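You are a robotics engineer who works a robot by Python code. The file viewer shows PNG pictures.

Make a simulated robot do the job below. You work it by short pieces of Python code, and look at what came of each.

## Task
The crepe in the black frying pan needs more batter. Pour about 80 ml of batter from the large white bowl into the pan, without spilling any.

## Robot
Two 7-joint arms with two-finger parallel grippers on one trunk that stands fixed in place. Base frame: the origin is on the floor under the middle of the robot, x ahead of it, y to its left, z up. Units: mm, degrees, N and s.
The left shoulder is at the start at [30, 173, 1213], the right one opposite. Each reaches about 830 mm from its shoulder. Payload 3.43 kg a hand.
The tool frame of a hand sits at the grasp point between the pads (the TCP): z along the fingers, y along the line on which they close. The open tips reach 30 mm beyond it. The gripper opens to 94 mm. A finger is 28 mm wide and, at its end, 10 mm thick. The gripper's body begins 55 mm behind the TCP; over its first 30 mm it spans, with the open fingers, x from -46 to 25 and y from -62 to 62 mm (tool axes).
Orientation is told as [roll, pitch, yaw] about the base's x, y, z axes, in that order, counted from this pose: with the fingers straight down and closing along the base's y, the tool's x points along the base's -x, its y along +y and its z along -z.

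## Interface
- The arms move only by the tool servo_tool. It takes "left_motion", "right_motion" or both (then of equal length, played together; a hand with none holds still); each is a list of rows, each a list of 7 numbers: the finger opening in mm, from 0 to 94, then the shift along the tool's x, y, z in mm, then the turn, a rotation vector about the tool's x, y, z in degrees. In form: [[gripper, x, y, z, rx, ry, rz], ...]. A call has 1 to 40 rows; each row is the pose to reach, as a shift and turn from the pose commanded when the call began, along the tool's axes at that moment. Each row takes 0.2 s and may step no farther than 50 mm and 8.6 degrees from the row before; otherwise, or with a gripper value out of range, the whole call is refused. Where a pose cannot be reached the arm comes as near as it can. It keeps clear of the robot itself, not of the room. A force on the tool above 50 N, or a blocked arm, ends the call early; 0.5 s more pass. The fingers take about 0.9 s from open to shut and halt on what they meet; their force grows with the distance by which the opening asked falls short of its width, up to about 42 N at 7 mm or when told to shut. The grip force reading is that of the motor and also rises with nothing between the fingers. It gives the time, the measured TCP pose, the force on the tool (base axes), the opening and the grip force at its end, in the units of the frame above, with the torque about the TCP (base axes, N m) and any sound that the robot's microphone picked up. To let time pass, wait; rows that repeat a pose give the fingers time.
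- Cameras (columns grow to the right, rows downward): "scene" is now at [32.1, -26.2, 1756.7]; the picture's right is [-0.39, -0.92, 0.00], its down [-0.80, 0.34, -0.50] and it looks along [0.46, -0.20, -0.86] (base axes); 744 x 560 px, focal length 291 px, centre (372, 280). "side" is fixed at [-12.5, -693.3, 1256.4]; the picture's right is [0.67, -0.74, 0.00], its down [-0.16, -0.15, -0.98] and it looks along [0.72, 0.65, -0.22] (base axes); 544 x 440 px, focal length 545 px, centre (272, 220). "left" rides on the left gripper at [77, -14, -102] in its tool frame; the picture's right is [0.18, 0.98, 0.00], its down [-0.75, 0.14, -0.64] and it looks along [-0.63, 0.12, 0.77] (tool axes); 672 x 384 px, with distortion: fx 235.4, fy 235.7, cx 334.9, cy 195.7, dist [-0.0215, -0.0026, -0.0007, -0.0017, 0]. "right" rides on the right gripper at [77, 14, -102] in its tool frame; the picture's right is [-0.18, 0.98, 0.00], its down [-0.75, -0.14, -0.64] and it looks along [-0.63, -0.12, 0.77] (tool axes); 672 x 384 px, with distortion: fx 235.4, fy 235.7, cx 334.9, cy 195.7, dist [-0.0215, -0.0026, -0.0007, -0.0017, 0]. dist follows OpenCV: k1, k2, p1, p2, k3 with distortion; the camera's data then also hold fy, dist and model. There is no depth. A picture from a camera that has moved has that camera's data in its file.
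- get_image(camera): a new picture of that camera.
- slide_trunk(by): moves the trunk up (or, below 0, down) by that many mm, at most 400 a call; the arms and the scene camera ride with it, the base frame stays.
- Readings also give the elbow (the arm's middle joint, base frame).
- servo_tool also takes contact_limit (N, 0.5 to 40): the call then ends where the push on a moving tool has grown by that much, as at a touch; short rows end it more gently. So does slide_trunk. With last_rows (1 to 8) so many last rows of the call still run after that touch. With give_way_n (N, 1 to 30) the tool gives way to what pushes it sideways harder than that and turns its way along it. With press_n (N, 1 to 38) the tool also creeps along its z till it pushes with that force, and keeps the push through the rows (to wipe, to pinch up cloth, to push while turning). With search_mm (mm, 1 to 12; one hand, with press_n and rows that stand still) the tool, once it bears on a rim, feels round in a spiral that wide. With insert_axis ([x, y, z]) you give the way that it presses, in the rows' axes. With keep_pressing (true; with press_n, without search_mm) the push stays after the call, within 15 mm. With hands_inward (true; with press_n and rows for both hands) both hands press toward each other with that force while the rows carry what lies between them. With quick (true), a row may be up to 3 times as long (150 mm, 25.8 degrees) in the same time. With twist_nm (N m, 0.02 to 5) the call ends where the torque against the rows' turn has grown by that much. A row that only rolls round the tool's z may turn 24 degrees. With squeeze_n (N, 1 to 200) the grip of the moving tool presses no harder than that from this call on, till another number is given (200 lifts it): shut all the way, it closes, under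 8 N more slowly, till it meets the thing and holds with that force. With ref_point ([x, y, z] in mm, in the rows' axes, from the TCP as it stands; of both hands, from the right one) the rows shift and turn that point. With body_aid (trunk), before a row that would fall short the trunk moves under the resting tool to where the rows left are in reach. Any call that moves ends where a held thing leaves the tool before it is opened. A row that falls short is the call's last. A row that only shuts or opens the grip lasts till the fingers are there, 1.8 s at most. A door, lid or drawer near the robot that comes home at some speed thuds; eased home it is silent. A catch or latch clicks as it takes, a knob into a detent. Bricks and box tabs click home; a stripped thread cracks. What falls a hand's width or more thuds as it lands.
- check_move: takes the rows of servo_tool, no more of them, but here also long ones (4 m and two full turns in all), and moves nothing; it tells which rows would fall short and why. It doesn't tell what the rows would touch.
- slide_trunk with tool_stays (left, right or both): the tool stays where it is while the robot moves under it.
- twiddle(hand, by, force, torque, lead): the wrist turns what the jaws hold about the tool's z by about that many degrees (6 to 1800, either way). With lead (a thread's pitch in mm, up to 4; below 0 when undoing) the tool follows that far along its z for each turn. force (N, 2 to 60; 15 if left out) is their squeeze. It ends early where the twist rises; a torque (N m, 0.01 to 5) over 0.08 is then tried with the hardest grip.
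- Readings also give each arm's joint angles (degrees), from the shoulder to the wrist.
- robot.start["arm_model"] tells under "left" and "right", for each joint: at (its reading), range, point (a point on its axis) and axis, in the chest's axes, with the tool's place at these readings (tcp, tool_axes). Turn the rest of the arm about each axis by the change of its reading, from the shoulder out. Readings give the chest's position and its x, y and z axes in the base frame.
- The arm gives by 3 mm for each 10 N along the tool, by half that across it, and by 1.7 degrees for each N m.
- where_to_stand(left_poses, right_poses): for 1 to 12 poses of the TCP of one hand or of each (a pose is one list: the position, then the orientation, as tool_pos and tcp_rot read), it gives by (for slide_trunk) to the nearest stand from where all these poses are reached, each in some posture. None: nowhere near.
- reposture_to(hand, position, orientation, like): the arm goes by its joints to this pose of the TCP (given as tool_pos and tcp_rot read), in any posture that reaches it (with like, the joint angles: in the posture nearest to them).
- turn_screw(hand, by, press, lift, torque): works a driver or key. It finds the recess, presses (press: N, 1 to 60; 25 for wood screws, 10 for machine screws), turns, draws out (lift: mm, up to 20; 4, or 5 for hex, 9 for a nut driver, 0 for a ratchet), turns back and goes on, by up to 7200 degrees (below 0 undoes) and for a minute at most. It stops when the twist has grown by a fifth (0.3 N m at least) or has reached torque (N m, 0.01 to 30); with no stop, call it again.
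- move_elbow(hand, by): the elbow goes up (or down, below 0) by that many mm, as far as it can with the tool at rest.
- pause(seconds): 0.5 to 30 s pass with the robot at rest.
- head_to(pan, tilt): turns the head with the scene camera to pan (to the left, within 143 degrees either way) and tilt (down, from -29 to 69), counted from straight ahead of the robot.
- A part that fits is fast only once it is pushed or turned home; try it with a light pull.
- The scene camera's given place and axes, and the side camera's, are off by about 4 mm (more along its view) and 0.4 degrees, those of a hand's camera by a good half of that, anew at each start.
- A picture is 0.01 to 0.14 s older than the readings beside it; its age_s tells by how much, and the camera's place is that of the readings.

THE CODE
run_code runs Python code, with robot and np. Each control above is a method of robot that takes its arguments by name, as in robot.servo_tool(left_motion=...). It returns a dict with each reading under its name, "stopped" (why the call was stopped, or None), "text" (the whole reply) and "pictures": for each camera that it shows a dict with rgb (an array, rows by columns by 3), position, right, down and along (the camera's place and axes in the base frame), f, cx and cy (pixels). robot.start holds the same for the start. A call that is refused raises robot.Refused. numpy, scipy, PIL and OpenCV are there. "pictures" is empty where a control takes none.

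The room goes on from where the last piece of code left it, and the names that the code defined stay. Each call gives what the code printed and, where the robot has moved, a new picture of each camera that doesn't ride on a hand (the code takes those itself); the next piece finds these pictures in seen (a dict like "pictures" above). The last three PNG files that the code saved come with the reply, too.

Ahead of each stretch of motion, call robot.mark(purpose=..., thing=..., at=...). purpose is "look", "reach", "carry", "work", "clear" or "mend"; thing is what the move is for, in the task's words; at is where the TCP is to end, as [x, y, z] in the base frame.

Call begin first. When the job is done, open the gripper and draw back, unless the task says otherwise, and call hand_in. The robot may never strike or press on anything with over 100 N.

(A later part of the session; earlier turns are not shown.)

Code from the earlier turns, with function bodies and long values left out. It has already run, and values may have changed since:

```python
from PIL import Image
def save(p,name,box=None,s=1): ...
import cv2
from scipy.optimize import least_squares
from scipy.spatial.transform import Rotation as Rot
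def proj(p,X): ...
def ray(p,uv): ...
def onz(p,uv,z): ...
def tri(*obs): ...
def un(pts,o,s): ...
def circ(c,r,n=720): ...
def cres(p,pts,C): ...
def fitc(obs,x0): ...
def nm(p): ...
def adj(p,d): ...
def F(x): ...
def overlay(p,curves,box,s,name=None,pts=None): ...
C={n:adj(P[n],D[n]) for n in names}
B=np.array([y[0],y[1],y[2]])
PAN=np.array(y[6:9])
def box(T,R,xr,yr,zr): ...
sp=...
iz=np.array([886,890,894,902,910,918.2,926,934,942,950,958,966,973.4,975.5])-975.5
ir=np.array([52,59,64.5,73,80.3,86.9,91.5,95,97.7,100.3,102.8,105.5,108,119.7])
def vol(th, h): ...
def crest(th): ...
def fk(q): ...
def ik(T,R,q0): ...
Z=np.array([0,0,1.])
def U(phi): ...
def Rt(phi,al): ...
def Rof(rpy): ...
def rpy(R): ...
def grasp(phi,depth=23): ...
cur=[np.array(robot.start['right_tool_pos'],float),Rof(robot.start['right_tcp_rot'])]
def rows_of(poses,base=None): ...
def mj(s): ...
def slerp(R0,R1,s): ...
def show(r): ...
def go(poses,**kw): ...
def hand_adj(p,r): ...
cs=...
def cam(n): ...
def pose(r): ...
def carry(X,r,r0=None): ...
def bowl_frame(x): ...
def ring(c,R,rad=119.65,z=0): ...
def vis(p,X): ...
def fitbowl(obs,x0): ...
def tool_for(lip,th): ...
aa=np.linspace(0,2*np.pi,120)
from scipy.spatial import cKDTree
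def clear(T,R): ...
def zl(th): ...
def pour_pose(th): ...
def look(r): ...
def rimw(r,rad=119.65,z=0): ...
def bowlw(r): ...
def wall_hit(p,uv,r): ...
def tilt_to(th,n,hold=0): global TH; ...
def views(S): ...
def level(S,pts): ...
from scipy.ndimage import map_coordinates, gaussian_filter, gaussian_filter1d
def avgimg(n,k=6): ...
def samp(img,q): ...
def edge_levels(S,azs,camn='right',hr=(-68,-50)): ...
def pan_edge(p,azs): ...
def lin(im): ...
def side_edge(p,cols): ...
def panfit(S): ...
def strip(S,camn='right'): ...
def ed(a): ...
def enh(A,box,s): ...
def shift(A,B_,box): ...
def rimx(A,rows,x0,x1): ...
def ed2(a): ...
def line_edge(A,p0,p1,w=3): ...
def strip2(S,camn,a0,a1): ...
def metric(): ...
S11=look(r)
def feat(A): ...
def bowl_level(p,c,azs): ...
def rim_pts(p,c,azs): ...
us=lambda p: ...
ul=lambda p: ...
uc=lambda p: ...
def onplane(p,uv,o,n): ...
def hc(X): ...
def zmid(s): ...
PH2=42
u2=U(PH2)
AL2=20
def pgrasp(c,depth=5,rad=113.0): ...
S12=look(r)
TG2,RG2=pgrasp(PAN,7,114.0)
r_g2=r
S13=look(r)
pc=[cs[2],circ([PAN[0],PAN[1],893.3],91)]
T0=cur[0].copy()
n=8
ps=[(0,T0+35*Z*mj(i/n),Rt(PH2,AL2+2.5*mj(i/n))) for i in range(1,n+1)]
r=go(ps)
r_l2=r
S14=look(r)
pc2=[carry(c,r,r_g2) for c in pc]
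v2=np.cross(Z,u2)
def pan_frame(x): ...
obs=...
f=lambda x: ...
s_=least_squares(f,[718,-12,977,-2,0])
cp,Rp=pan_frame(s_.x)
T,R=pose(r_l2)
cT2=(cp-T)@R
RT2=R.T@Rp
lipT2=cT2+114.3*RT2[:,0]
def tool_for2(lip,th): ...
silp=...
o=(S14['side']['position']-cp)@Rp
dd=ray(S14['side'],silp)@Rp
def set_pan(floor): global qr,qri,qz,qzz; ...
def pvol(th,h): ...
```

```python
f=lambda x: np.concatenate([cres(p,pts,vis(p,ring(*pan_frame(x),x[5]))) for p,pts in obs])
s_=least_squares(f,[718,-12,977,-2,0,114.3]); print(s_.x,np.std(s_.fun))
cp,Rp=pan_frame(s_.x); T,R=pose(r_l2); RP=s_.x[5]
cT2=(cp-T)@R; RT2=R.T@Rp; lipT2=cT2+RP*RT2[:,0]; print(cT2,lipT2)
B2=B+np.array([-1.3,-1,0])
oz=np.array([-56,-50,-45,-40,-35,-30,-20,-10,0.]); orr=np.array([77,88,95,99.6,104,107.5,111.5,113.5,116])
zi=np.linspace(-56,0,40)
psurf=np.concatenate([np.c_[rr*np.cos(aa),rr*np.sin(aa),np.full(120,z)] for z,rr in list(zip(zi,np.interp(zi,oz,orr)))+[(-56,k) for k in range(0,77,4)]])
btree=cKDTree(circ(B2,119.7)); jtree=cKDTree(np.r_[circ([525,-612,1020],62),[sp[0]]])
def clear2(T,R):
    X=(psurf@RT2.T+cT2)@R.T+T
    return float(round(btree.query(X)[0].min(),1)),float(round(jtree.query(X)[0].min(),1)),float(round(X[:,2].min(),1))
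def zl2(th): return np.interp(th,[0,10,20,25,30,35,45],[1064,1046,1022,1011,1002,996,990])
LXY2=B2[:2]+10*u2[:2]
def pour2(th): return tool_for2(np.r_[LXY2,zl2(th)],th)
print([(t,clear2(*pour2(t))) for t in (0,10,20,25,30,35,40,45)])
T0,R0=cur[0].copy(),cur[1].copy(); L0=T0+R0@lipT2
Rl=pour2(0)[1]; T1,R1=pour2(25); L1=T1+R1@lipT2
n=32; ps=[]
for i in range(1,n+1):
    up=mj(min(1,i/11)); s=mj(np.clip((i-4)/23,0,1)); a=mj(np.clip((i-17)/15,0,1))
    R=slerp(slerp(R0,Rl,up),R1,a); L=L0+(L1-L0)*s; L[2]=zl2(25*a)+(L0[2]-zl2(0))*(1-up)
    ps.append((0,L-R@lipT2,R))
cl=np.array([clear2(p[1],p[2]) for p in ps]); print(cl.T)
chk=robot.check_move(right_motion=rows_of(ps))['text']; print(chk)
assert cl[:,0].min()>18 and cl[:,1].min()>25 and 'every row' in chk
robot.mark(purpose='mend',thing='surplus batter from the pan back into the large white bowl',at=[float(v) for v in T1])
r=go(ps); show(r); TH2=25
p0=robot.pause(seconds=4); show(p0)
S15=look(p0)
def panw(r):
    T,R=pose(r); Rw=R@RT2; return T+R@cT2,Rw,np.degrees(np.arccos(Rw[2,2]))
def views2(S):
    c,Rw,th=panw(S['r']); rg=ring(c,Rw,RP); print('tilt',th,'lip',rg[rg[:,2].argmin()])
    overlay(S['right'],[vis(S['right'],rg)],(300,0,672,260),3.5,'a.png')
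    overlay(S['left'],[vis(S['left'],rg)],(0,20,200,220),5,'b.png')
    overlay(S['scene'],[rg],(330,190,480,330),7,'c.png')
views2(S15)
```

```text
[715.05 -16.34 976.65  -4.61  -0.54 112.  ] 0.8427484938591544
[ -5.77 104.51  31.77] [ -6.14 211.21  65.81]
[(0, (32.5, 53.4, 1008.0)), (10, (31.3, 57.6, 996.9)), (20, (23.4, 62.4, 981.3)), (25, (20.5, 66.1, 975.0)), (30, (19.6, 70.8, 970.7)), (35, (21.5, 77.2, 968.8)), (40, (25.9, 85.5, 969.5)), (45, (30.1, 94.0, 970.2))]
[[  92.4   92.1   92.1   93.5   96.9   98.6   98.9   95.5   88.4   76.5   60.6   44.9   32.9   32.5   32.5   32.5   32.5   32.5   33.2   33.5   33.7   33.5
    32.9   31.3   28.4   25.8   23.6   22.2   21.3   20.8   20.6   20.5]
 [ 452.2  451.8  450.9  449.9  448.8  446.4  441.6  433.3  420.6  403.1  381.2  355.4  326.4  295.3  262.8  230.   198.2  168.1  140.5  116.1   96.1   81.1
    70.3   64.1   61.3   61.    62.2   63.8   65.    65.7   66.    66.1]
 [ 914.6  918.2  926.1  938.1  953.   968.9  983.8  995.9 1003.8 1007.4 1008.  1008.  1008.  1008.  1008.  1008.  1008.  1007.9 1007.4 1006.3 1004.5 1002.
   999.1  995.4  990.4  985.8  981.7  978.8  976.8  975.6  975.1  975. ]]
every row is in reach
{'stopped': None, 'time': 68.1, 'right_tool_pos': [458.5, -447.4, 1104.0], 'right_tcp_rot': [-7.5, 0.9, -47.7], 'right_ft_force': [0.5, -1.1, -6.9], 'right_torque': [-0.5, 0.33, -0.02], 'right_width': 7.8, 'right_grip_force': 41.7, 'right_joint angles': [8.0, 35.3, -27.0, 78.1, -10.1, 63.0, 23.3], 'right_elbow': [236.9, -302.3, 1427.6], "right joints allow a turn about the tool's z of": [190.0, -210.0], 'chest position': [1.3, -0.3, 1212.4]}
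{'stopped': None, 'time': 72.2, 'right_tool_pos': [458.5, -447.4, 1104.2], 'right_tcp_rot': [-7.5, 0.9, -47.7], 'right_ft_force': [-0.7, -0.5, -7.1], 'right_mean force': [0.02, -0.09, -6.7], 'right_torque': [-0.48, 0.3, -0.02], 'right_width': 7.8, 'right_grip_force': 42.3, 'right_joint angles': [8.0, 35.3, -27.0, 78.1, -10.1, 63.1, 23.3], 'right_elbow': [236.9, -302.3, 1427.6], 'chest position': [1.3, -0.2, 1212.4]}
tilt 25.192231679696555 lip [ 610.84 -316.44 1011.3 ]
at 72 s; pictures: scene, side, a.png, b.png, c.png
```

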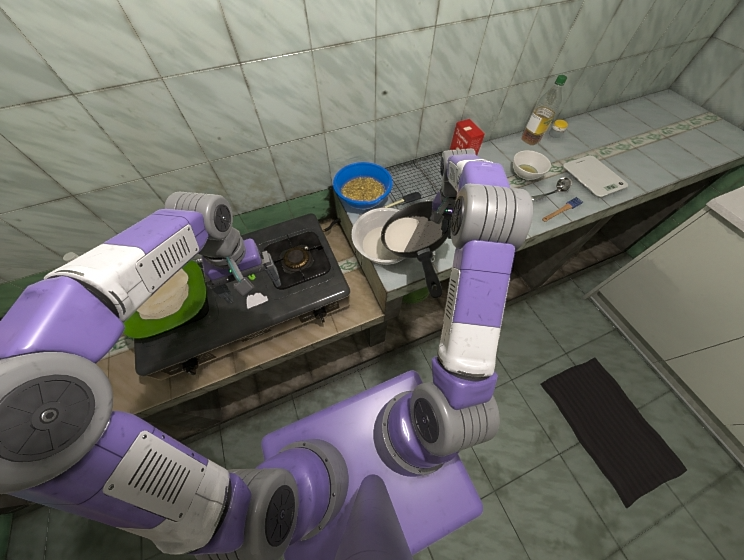

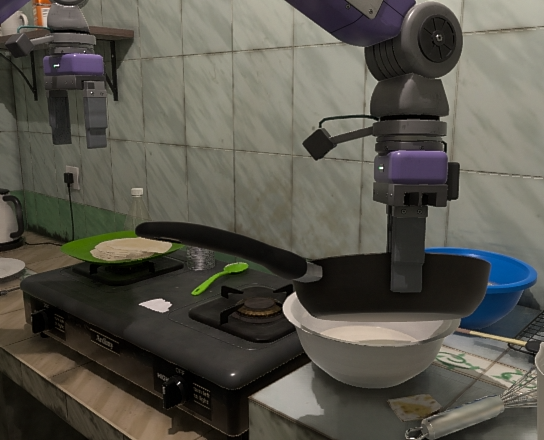

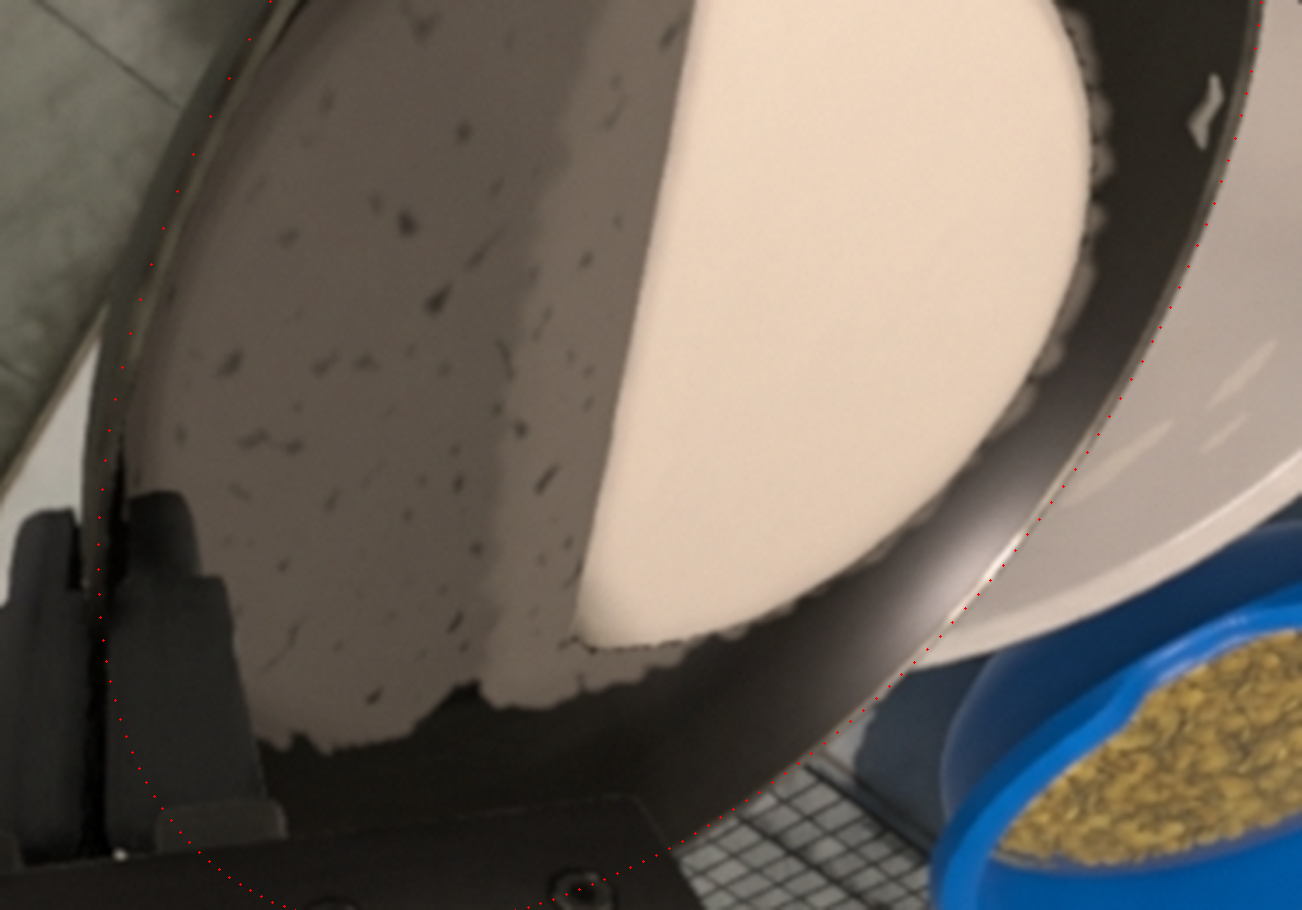

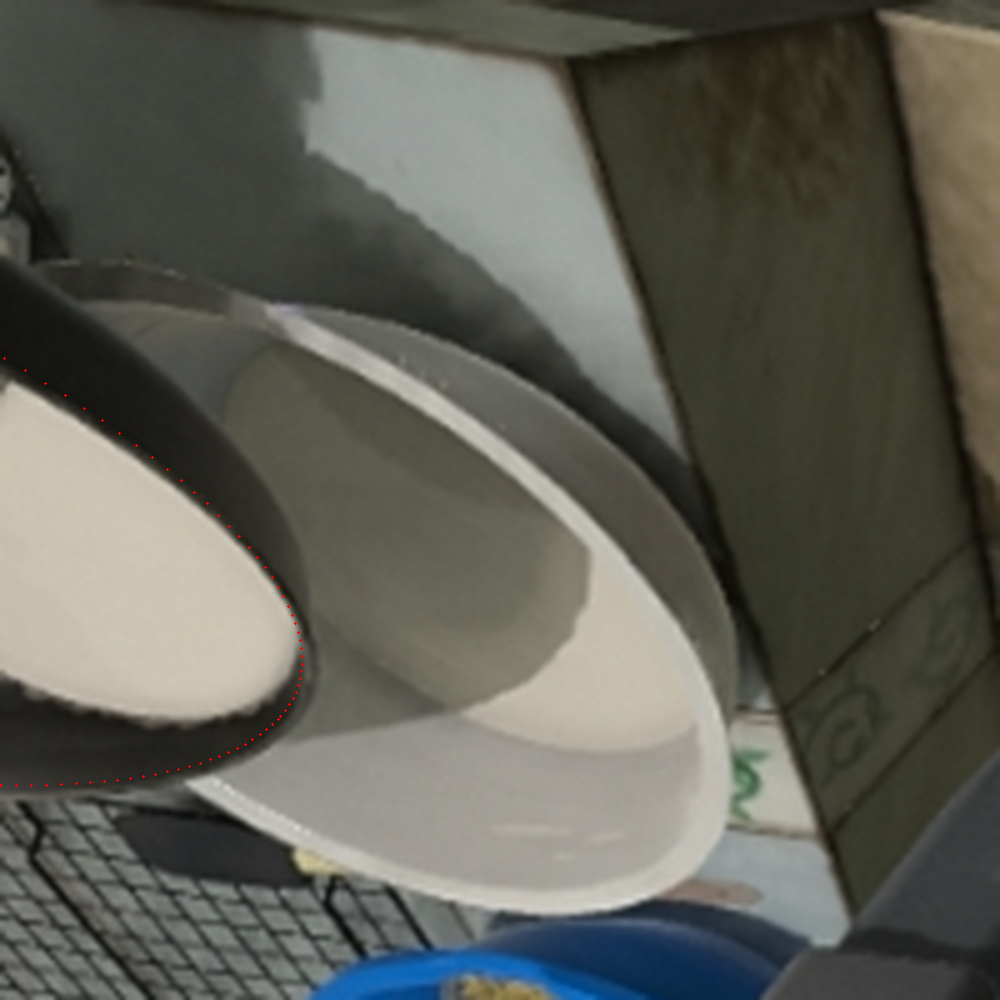

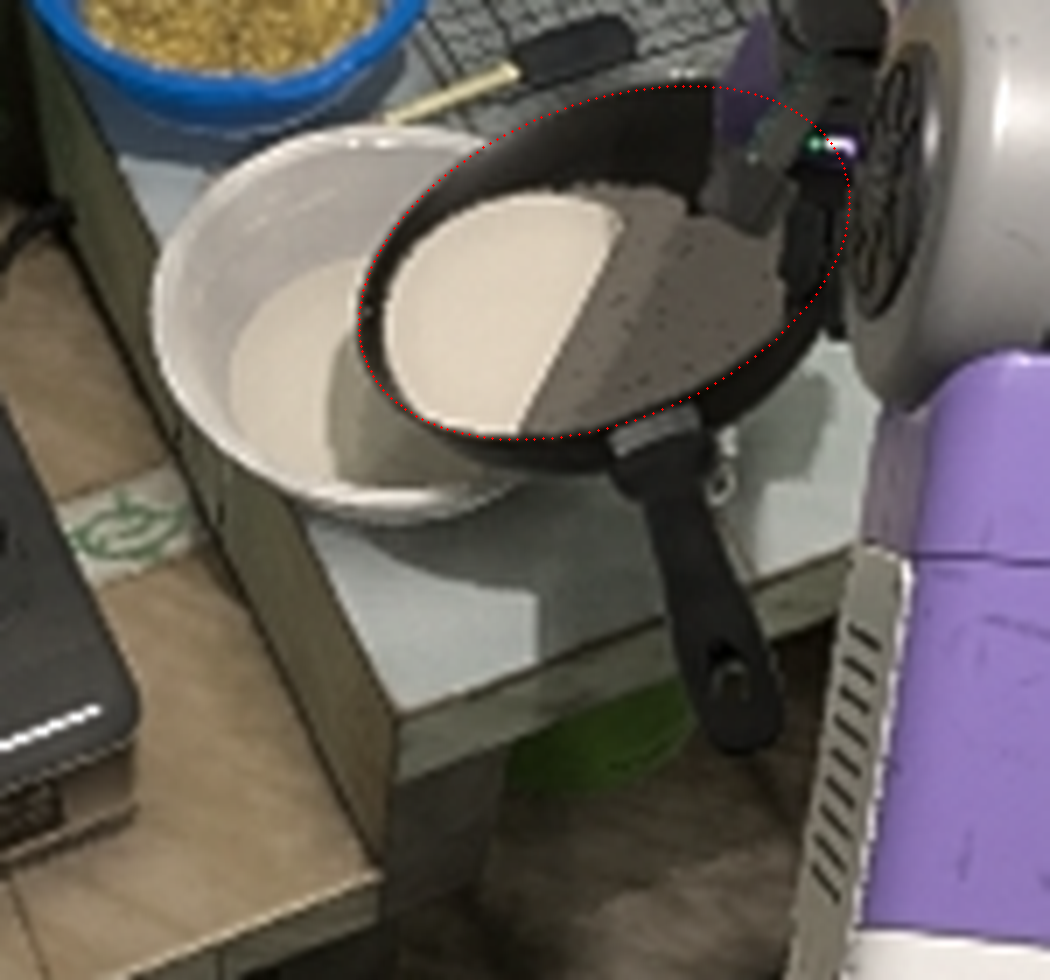

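```python
# use the radius-114.3 fit for measuring
f=lambda x: np.concatenate([cres(p,pts,vis(p,ring(*pan_frame(x),114.3))) for p,pts in obs])
s_=least_squares(f,[718,-12,977,-2,0]); cp,Rp=pan_frame(s_.x); T,R=pose(r_l2)
cM=(cp-T)@R; RM=R.T@Rp
def panm(r):
    T,R=pose(r); Rw=R@RM; return T+R@cM,Rw,np.degrees(np.arccos(Rw[2,2]))
def contour(p,seed=(560,70)):
    g=np.asarray(p['rgb'],np.float32).mean(2); k=4
    G=cv2.resize(g,None,fx=k,fy=k,interpolation=cv2.INTER_CUBIC); thr=0.76*g[seed[1],seed[0]]
    n,lab=cv2.connectedComponents((G>thr).astype(np.uint8)); m=(lab==lab[seed[1]*k,seed[0]*k]).astype(np.uint8)
    c=max(cv2.findContours(m,cv2.RETR_EXTERNAL,cv2.CHAIN_APPROX_NONE)[0],key=len)[:,0]
    return (c+0.5)/k
def pan_hit(p,uv,r):
    c,Rw,_=panm(r); o=(p['position']-c)@Rw; out=[]
    for d in ray(p,uv)@Rw:
        t=np.linspace(50,450,8000); X=o+t[:,None]*d
        m=(X[:,2]<0)&((np.hypot(X[:,0],X[:,1])>np.interp(X[:,2],qz,qr))|(X[:,2]<qz[0]))
        out.append(X[m.argmax()])
    X=np.array(out); return X,(X@Rw.T)[:,2]
set_pan(-52)
ct=contour(S15['right']); ct=ct[ct[:,1]>2][::70]
X,h=pan_hit(S15['right'],ct,p0); th=panm(p0)[2]
print(th,-114.3*np.sin(np.radians(th))); print(np.c_[ct,X,h,[pvol(th,k) for k in h]])
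# stereo check with the scene camera
cs_=contour(S15['scene'],(398,234)); cz=panm(p0)[0][2]
for hh in (-48,-52,-56,-60):
    a=onz(S15['scene'],cs_,cz+hh)[:,:2]; b=onz(S15['right'],ct,cz+hh)[:,:2]
    print(hh,cv2.contourArea(a.astype(np.float32)),cKDTree(a).query(b)[0].mean())
```

```text
25.846655814229585 -49.83069461667558
[[499.12   2.12  31.09  65.97 -52.03 -60.04 112.49]
 [495.62  19.62  30.56  56.56 -52.01 -59.85 114.65]
 [492.62  37.12  30.55  46.43 -52.03 -59.91 113.95]
 [489.12  54.62  30.1   35.64 -52.02 -59.76 115.73]
 [485.62  72.12  29.68  24.02 -52.02 -59.63 117.18]
 [482.38  89.62  29.53  11.38 -52.   -59.62 117.35]
 [479.12 107.12  29.44  -2.38 -52.02 -59.66 116.85]
 [475.62 124.62  29.13 -17.35 -52.03 -59.61 117.46]
 [471.62 142.12  28.23 -33.6  -52.02 -59.29 121.14]
 [468.38 159.62  28.21 -51.85 -52.01 -59.37 120.26]
 [472.62 176.88  36.54 -74.45 -50.84 -62.05  91.02]
 [488.62 183.12  48.02 -80.67 -40.96 -58.2  134.35]
 [506.12 179.12  61.84 -77.41 -34.7  -58.58 129.67]
 [523.62 171.62  74.62 -70.43 -29.41 -59.35 120.42]
 [541.12 161.62  85.72 -60.79 -24.56 -59.77 115.58]
 [558.12 148.38  95.1  -48.54 -20.83 -60.44 108.01]
 [573.88 133.12 102.17 -35.06 -17.97 -60.88 103.22]
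 [587.12 115.88 106.5  -20.69 -16.42 -61.31  98.74]
 [597.38  98.62 108.45  -7.17 -15.79 -61.52  96.44]
 [604.62  81.12 108.42   5.74 -16.13 -61.75  94.09]
 [609.12  63.62 106.76  17.96 -17.18 -61.91  92.47]
 [610.88  46.12 103.51  29.6  -18.83 -61.92  92.39]
 [609.62  28.62  98.58  40.77 -21.03 -61.7   94.62]
 [604.38  11.12  91.8   51.55 -24.13 -61.48  96.94]]
-48 10509.93197122775 3.696571580781727
-52 10622.289556427859 2.5482441555150204
-56 10735.244583896827 1.4511233957556227
-60 10848.796337855514 0.642772810152371
at 72 s; pictures: none, as the robot has not moved
```

```python
def wedge(p,r,verbose=False):
    g=np.asarray(p['rgb'],float).mean(2); pts=[]
    for row in range(40,125,12):
        v=gaussian_filter1d(g[row-1:row+2,430:600].mean(0),1.0,order=1); i=v[2:-2].argmax()+2
        pts.append((430.5+i+0.5*(v[i-1]-v[i+1])/(v[i-1]-2*v[i]+v[i+1]),row+0.5))
    X,h=pan_hit(p,pts,r); th=panm(r)[2]; hm=np.median(h)
    return dict(th=round(float(th),2),s=round(float(np.median(X[:,0])),1),head=round(float(hm+114.3*np.sin(np.radians(th))),1),V=round(float(pvol(th,hm)),1))
print(wedge(S15['right'],p0))
for n_ in ['left','side','scene']: S15[n_]['rgb']=avgimg(n_,4)
def rim_r(p,azs):
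    g=np.asarray(p['rgb'],float)[...,0]; rs=np.linspace(115,125,101)
    v=np.mean([samp(g,proj(p,B2+np.c_[rs*np.cos(a),rs*np.sin(a),0*rs])) for a in np.radians(azs)],0)
    return rs[(-gaussian_filter1d(v,6,order=1)).argmax()]
def blev(p,azs,c=None):
    c=B2 if c is None else c
    A=np.asarray(p['rgb'],float); g=np.log(A[...,0]+A[...,1]); z=np.linspace(-50,-70,401); r_=np.interp(z,iz,ir)
    v=np.mean([samp(g,proj(p,c+np.c_[r_*np.cos(a),r_*np.sin(a),z])) for a in np.radians(azs)],0)
    gg=gaussian_filter1d(v,14,order=1); return z[gg[30:-30].argmax()+30]
AZ={'side':np.linspace(20,65,46),'left':np.linspace(-5,35,41),'scene':np.linspace(10,70,61)}
def bgauge(S):
    out=[]
    for n_ in ('side','left','scene'):
        a=AZ[n_]; c=B2
        if n_!='side': c=B2+(rim_r(S[n_],a)-119.65)*U(a.mean())
        out.append(blev(S[n_],a,c))
    return np.array(out)
for nme,S in (('start',C),('S11',S11),('S12',S12),('S14',S14),('S15',S15)): print(nme,bgauge(S))
print('start side',blev(C['side'],AZ['side'],B))
for _ in range(3): print(bgauge({n:cam(n) for n in AZ}))
print([(t,round(pvol(t,-114.3*np.sin(np.radians(t))))) for t in range(34,56,2)])
print([(t,clear2(*pour2(t))) for t in (40,45,50)])
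save(S15['side'],'a.png',(270,260,480,410),5)
```

```text
{'th': 25.85, 's': 29.1, 'head': -9.6, 'V': 119.5}
code36:17: RuntimeWarning: divide by zero encountered in log
  A=np.asarray(p['rgb'],float); g=np.log(A[...,0]+A[...,1]); z=np.linspace(-50,-70,401); r_=np.interp(z,iz,ir)
start [-56.6 -57.1 -57.2]
S11 [-62.15 -61.9  -62.05]
S12 [-62.15 -58.55 -63.8 ]
S14 [-62.2  -57.55 -67.3 ]
S15 [-56.9 -61.7 -62. ]
start side -57.15
[-56.95 -61.75 -62.  ]
[-56.9  -61.65 -62.  ]
[-56.95 -61.75 -62.  ]
[(34, 137), (36, 116), (38, 99), (40, 84), (42, 70), (44, 58), (46, 48), (48, 39), (50, 31), (52, 24), (54, 18)]
[(40, (25.9, 85.5, 969.5)), (45, (30.1, 94.0, 970.2)), (50, (36.1, 103.9, 973.7))]
at 72 s; pictures: a.png
```

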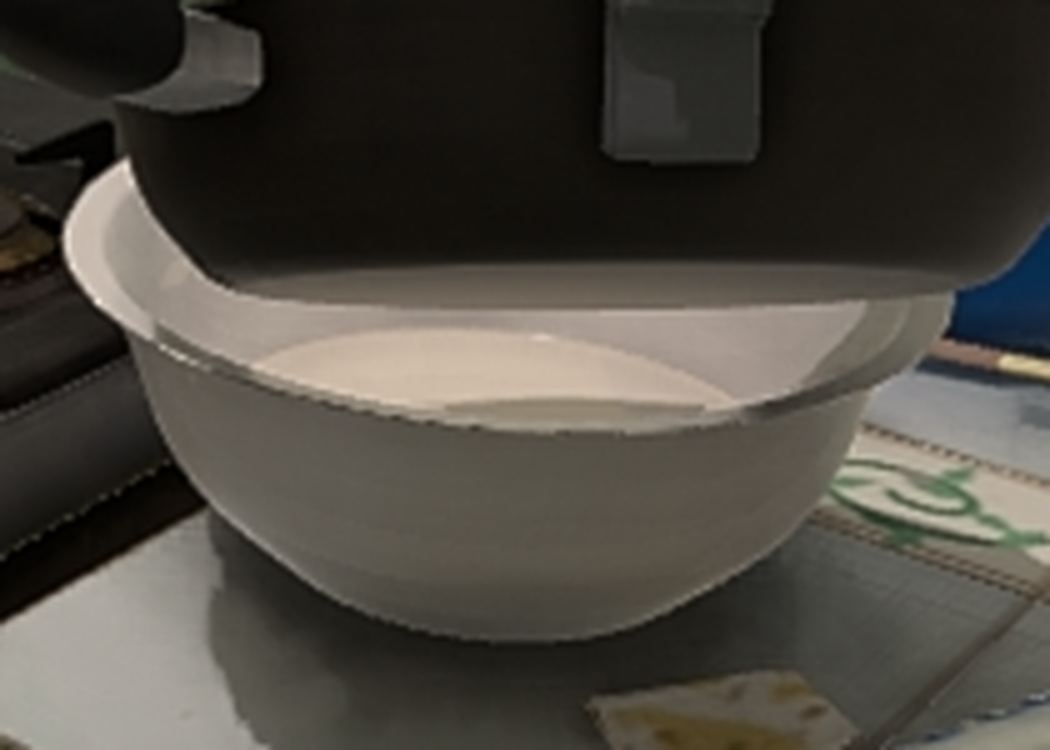

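```python
def blev(p,azs,c=None):
    c=B2 if c is None else c
    A=np.asarray(p['rgb'],float); g=np.log(A[...,0]+A[...,1]+1); z=np.linspace(-50,-70,401); r_=np.interp(z,iz,ir)
    v=np.mean([samp(g,proj(p,c+np.c_[r_*np.cos(a),r_*np.sin(a),z])) for a in np.radians(azs)],0)
    gg=gaussian_filter1d(v,14,order=1); return z[gg[170:310].argmax()+170]
def tilt2(th,n):
    global TH2
    ps=[(0,*pour2(TH2+(th-TH2)*(0.5-0.5*np.cos(np.pi*i/n)))) for i in range(1,n+1)]
    r=go(ps); TH2=th; return r
HP=[]
def hw(r):
    p=hand_adj(robot.get_image(camera='right')['pictures']['right'],r); HP.append((p,r)); w=wedge(p,r); print(r['time'],w,r.get('right_mean force'),r['stopped']); return w
robot.mark(purpose='mend',thing='surplus batter from the pan back into the large white bowl',at=[float(v) for v in pour2(39)[0]])
r=tilt2(39,14); hw(r)
r=robot.pause(seconds=1.5); hw(r)
S16=look(r); views2(S16); print(bgauge(S16))
```

```text
75.4 {'th': 39.54, 's': 41.2, 'head': 6.4, 'V': 152.6} None None
77.2 {'th': 39.54, 's': 51.3, 'head': 0.1, 'V': 87.4} [-0.09, 0.05, -6.86] None
tilt 38.890626279922635 lip [ 612.02 -316.47  994.6 ]
[-61.95 -61.45 -61.6 ]
at 78 s; pictures: scene, side, a.png, b.png, c.png
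```

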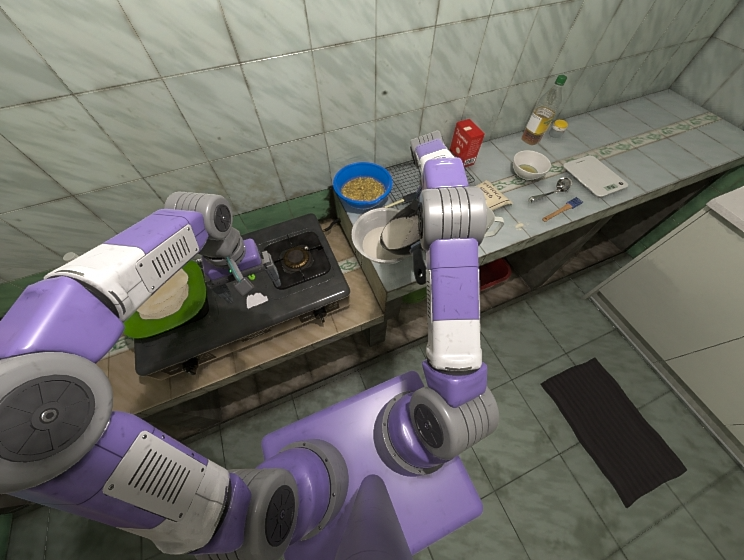

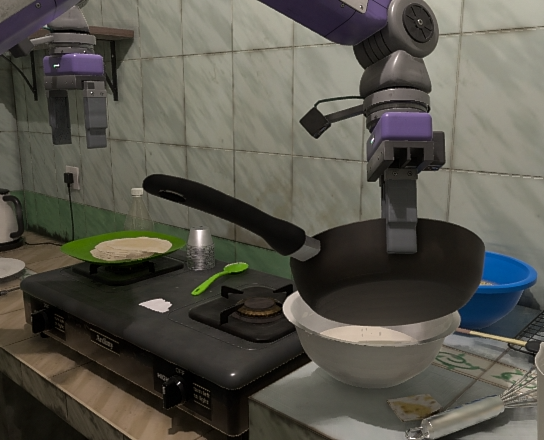

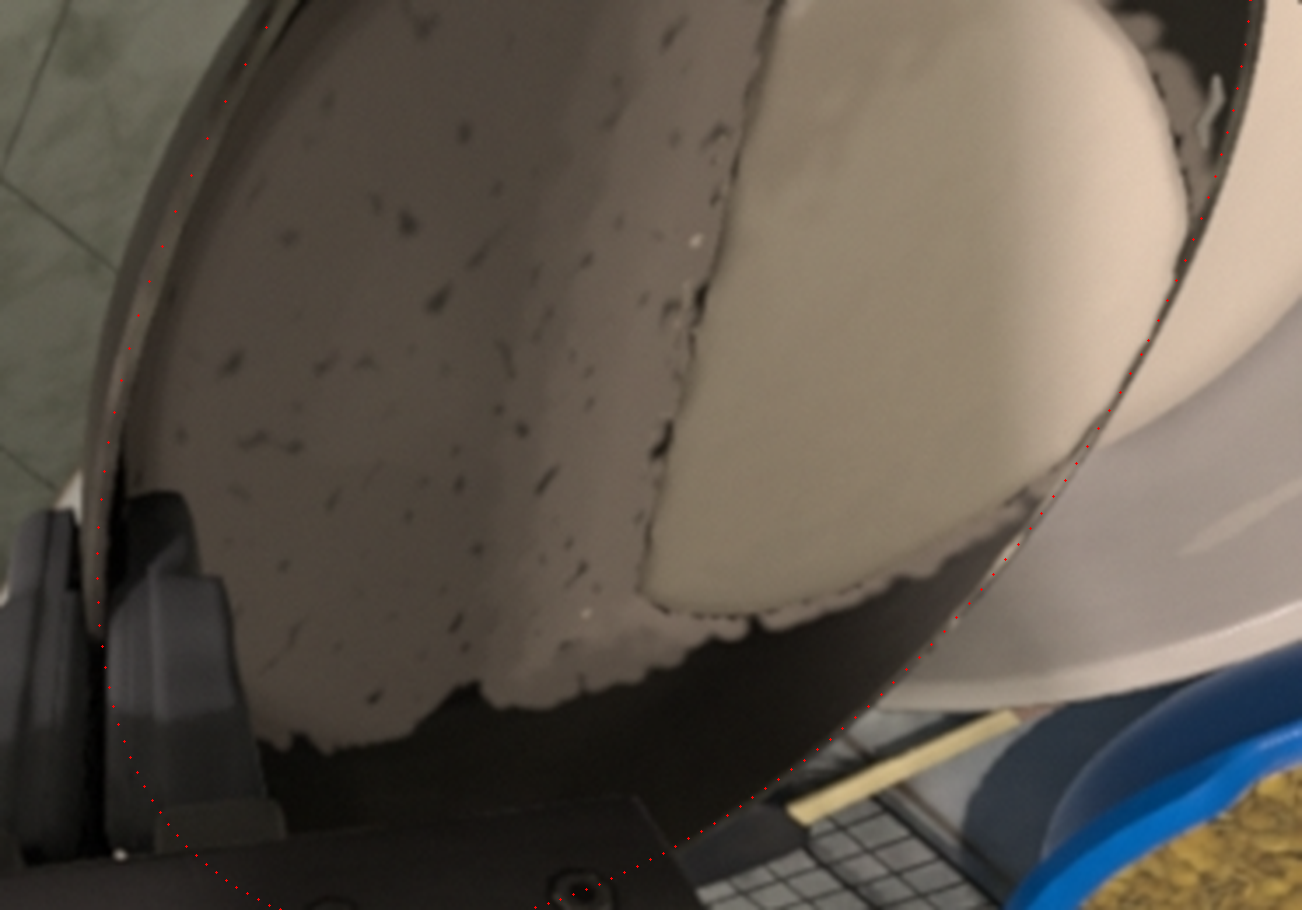

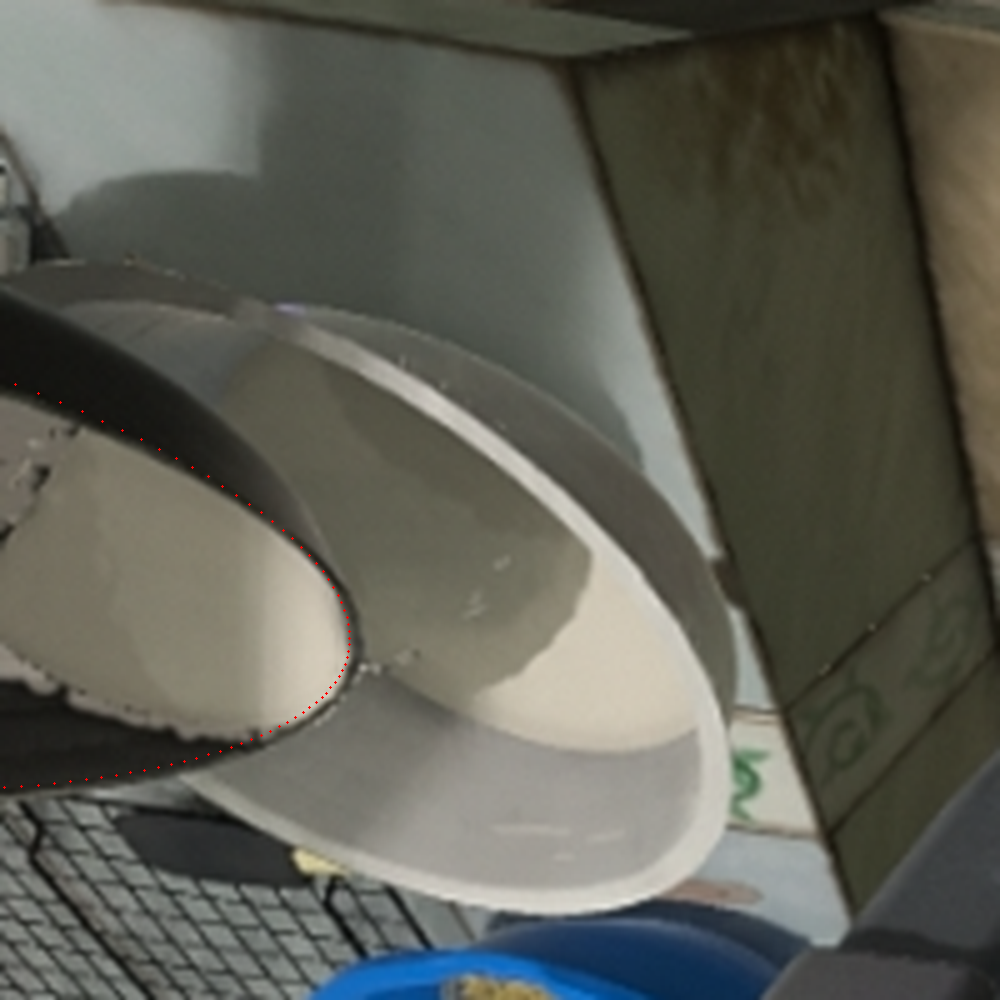

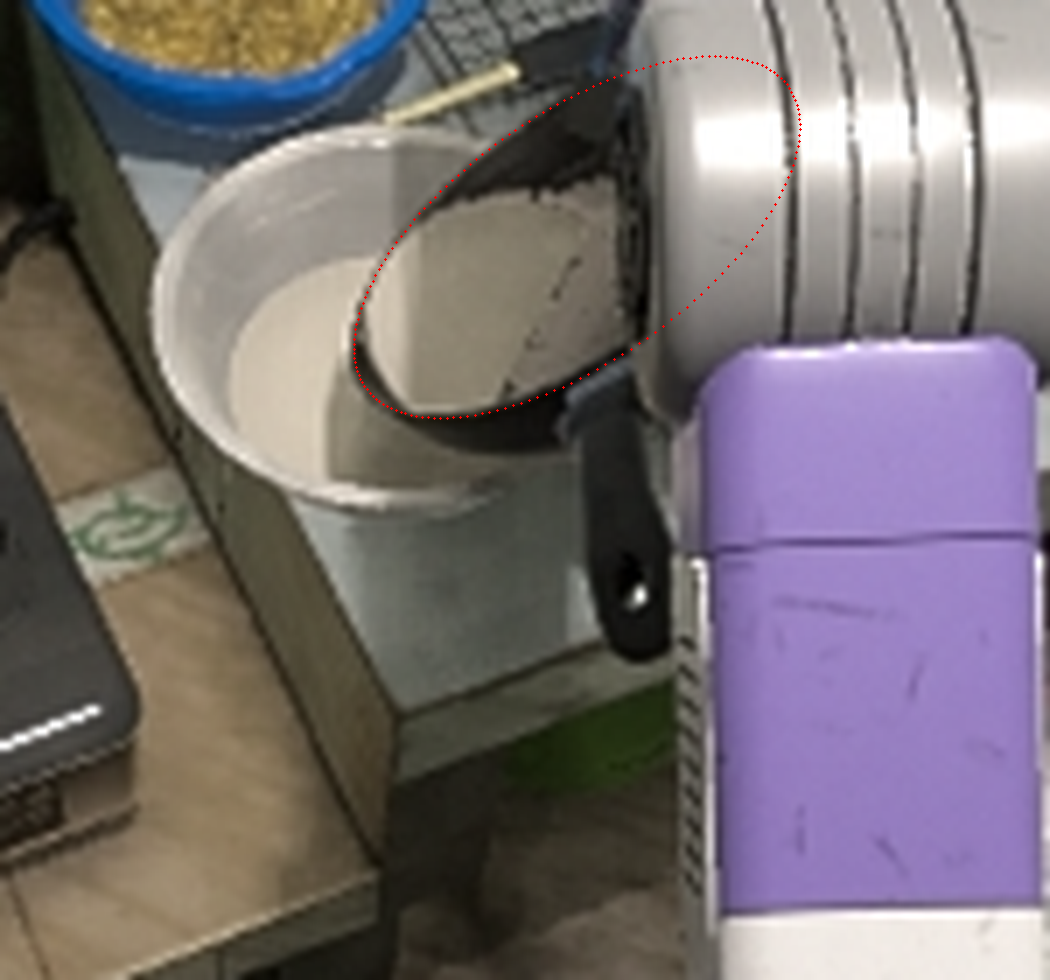

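```python
r=robot.pause(seconds=2.5); hw(r)
S17=look(r); views2(S17); print(bgauge(S17))
save(S17['side'],'c.png',(270,260,480,410),5)
```

```text
84.0 {'th': 39.54, 's': -0.5, 'head': 33.1, 'V': 523.7} [-0.08, 0.23, -6.61] None
tilt 38.890626279922635 lip [ 612.02 -316.47  994.6 ]
[-61.55 -61.15 -61.15]
at 84 s; pictures: scene, side, a.png, b.png, c.png
```

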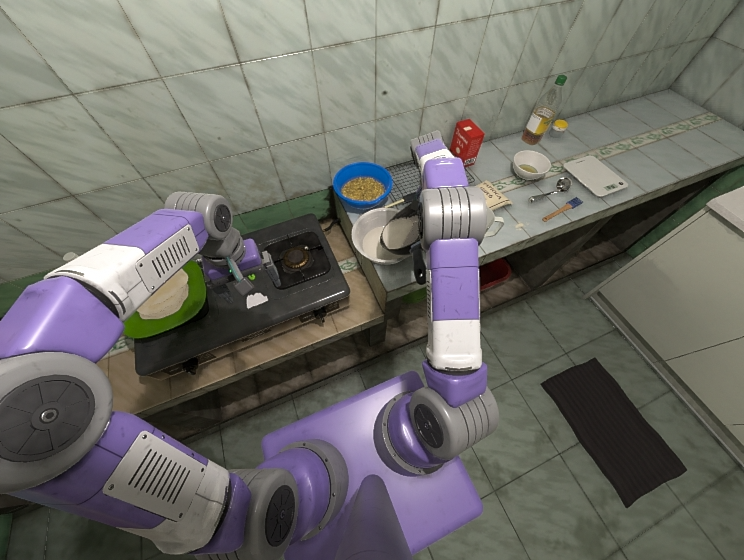

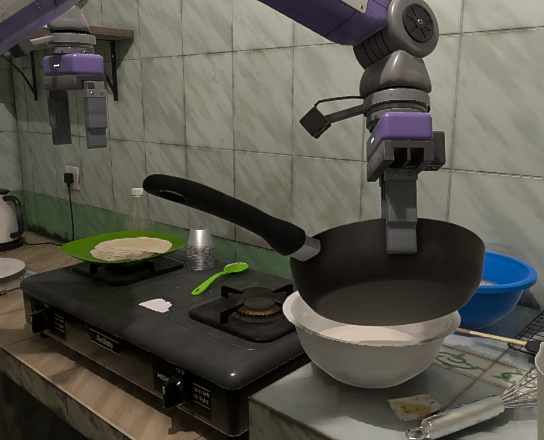

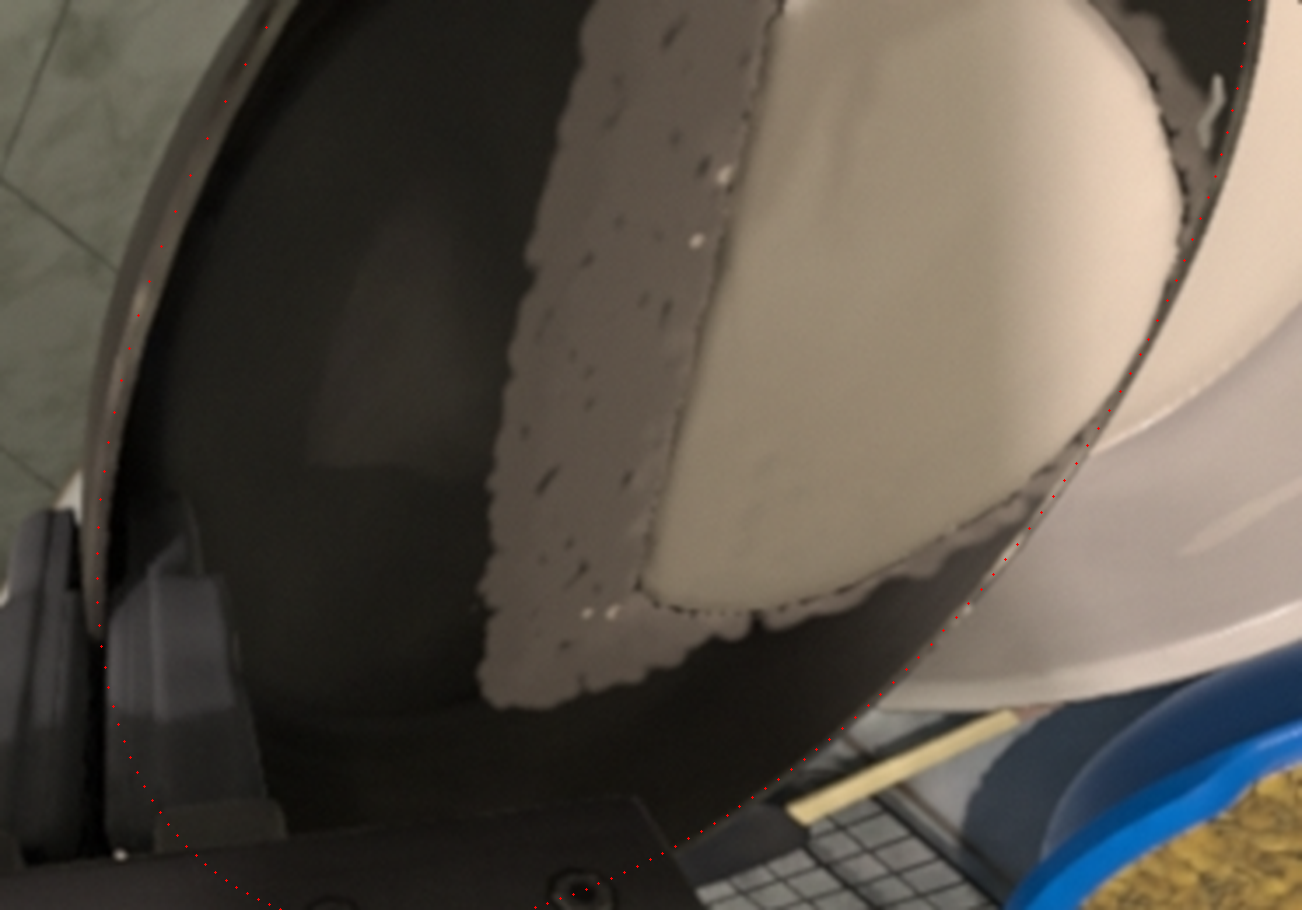

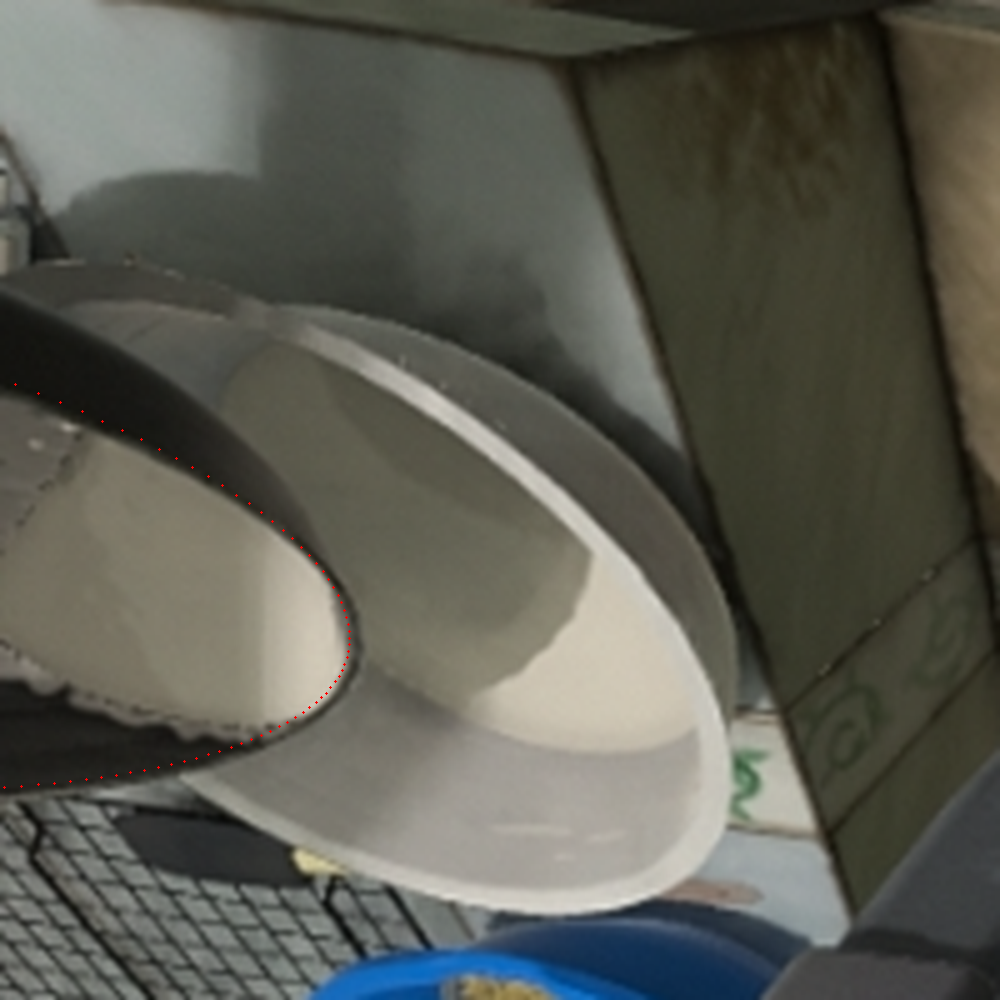

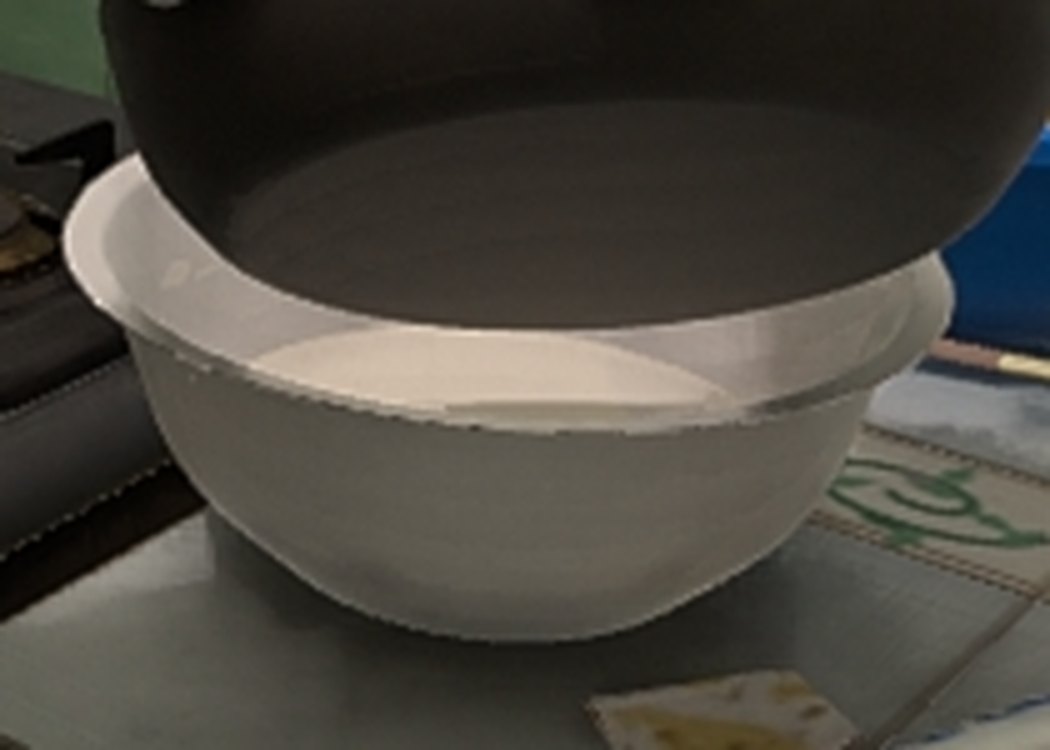

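```python
r=robot.pause(seconds=3); show(r)
S18=look(r); views2(S18); print(bgauge(S18),bgauge(S15),bgauge(S11))
ims=[overlay(S['left'],[],(60,90,150,190),5) for S in (S15,S16,S17,S18)]
W=Image.new('RGB',(900,1000))
for i,m in enumerate(ims): W.paste(m,(450*(i%2),500*(i//2)))
W.save('b.png')
save(HP[0][0],'c.png',(300,0,672,260),3.5)
```

```text
{'stopped': None, 'time': 87.0, 'right_tool_pos': [479.8, -428.3, 1132.4], 'right_tcp_rot': [-21.2, 0.7, -48.3], 'right_ft_force': [0.1, -0.1, -5.9], 'right_mean force': [-0.1, 0.13, -6.48], 'right_torque': [-0.39, 0.24, -0.01], 'right_width': 7.7, 'right_grip_force': 42.3, 'right_joint angles': [-1.1, 43.5, -34.2, 66.6, -14.8, 77.0, 29.3], 'right_elbow': [274.6, -259.4, 1405.4], 'chest position': [1.3, -0.2, 1212.3]}
tilt 38.890626279922635 lip [ 612.02 -316.47  994.6 ]
[-61.5  -60.95 -61.  ] [-62.2 -61.7 -62. ] [-62.15 -61.9  -62.05]
at 87 s; pictures: scene, side, a.png, b.png, c.png
```

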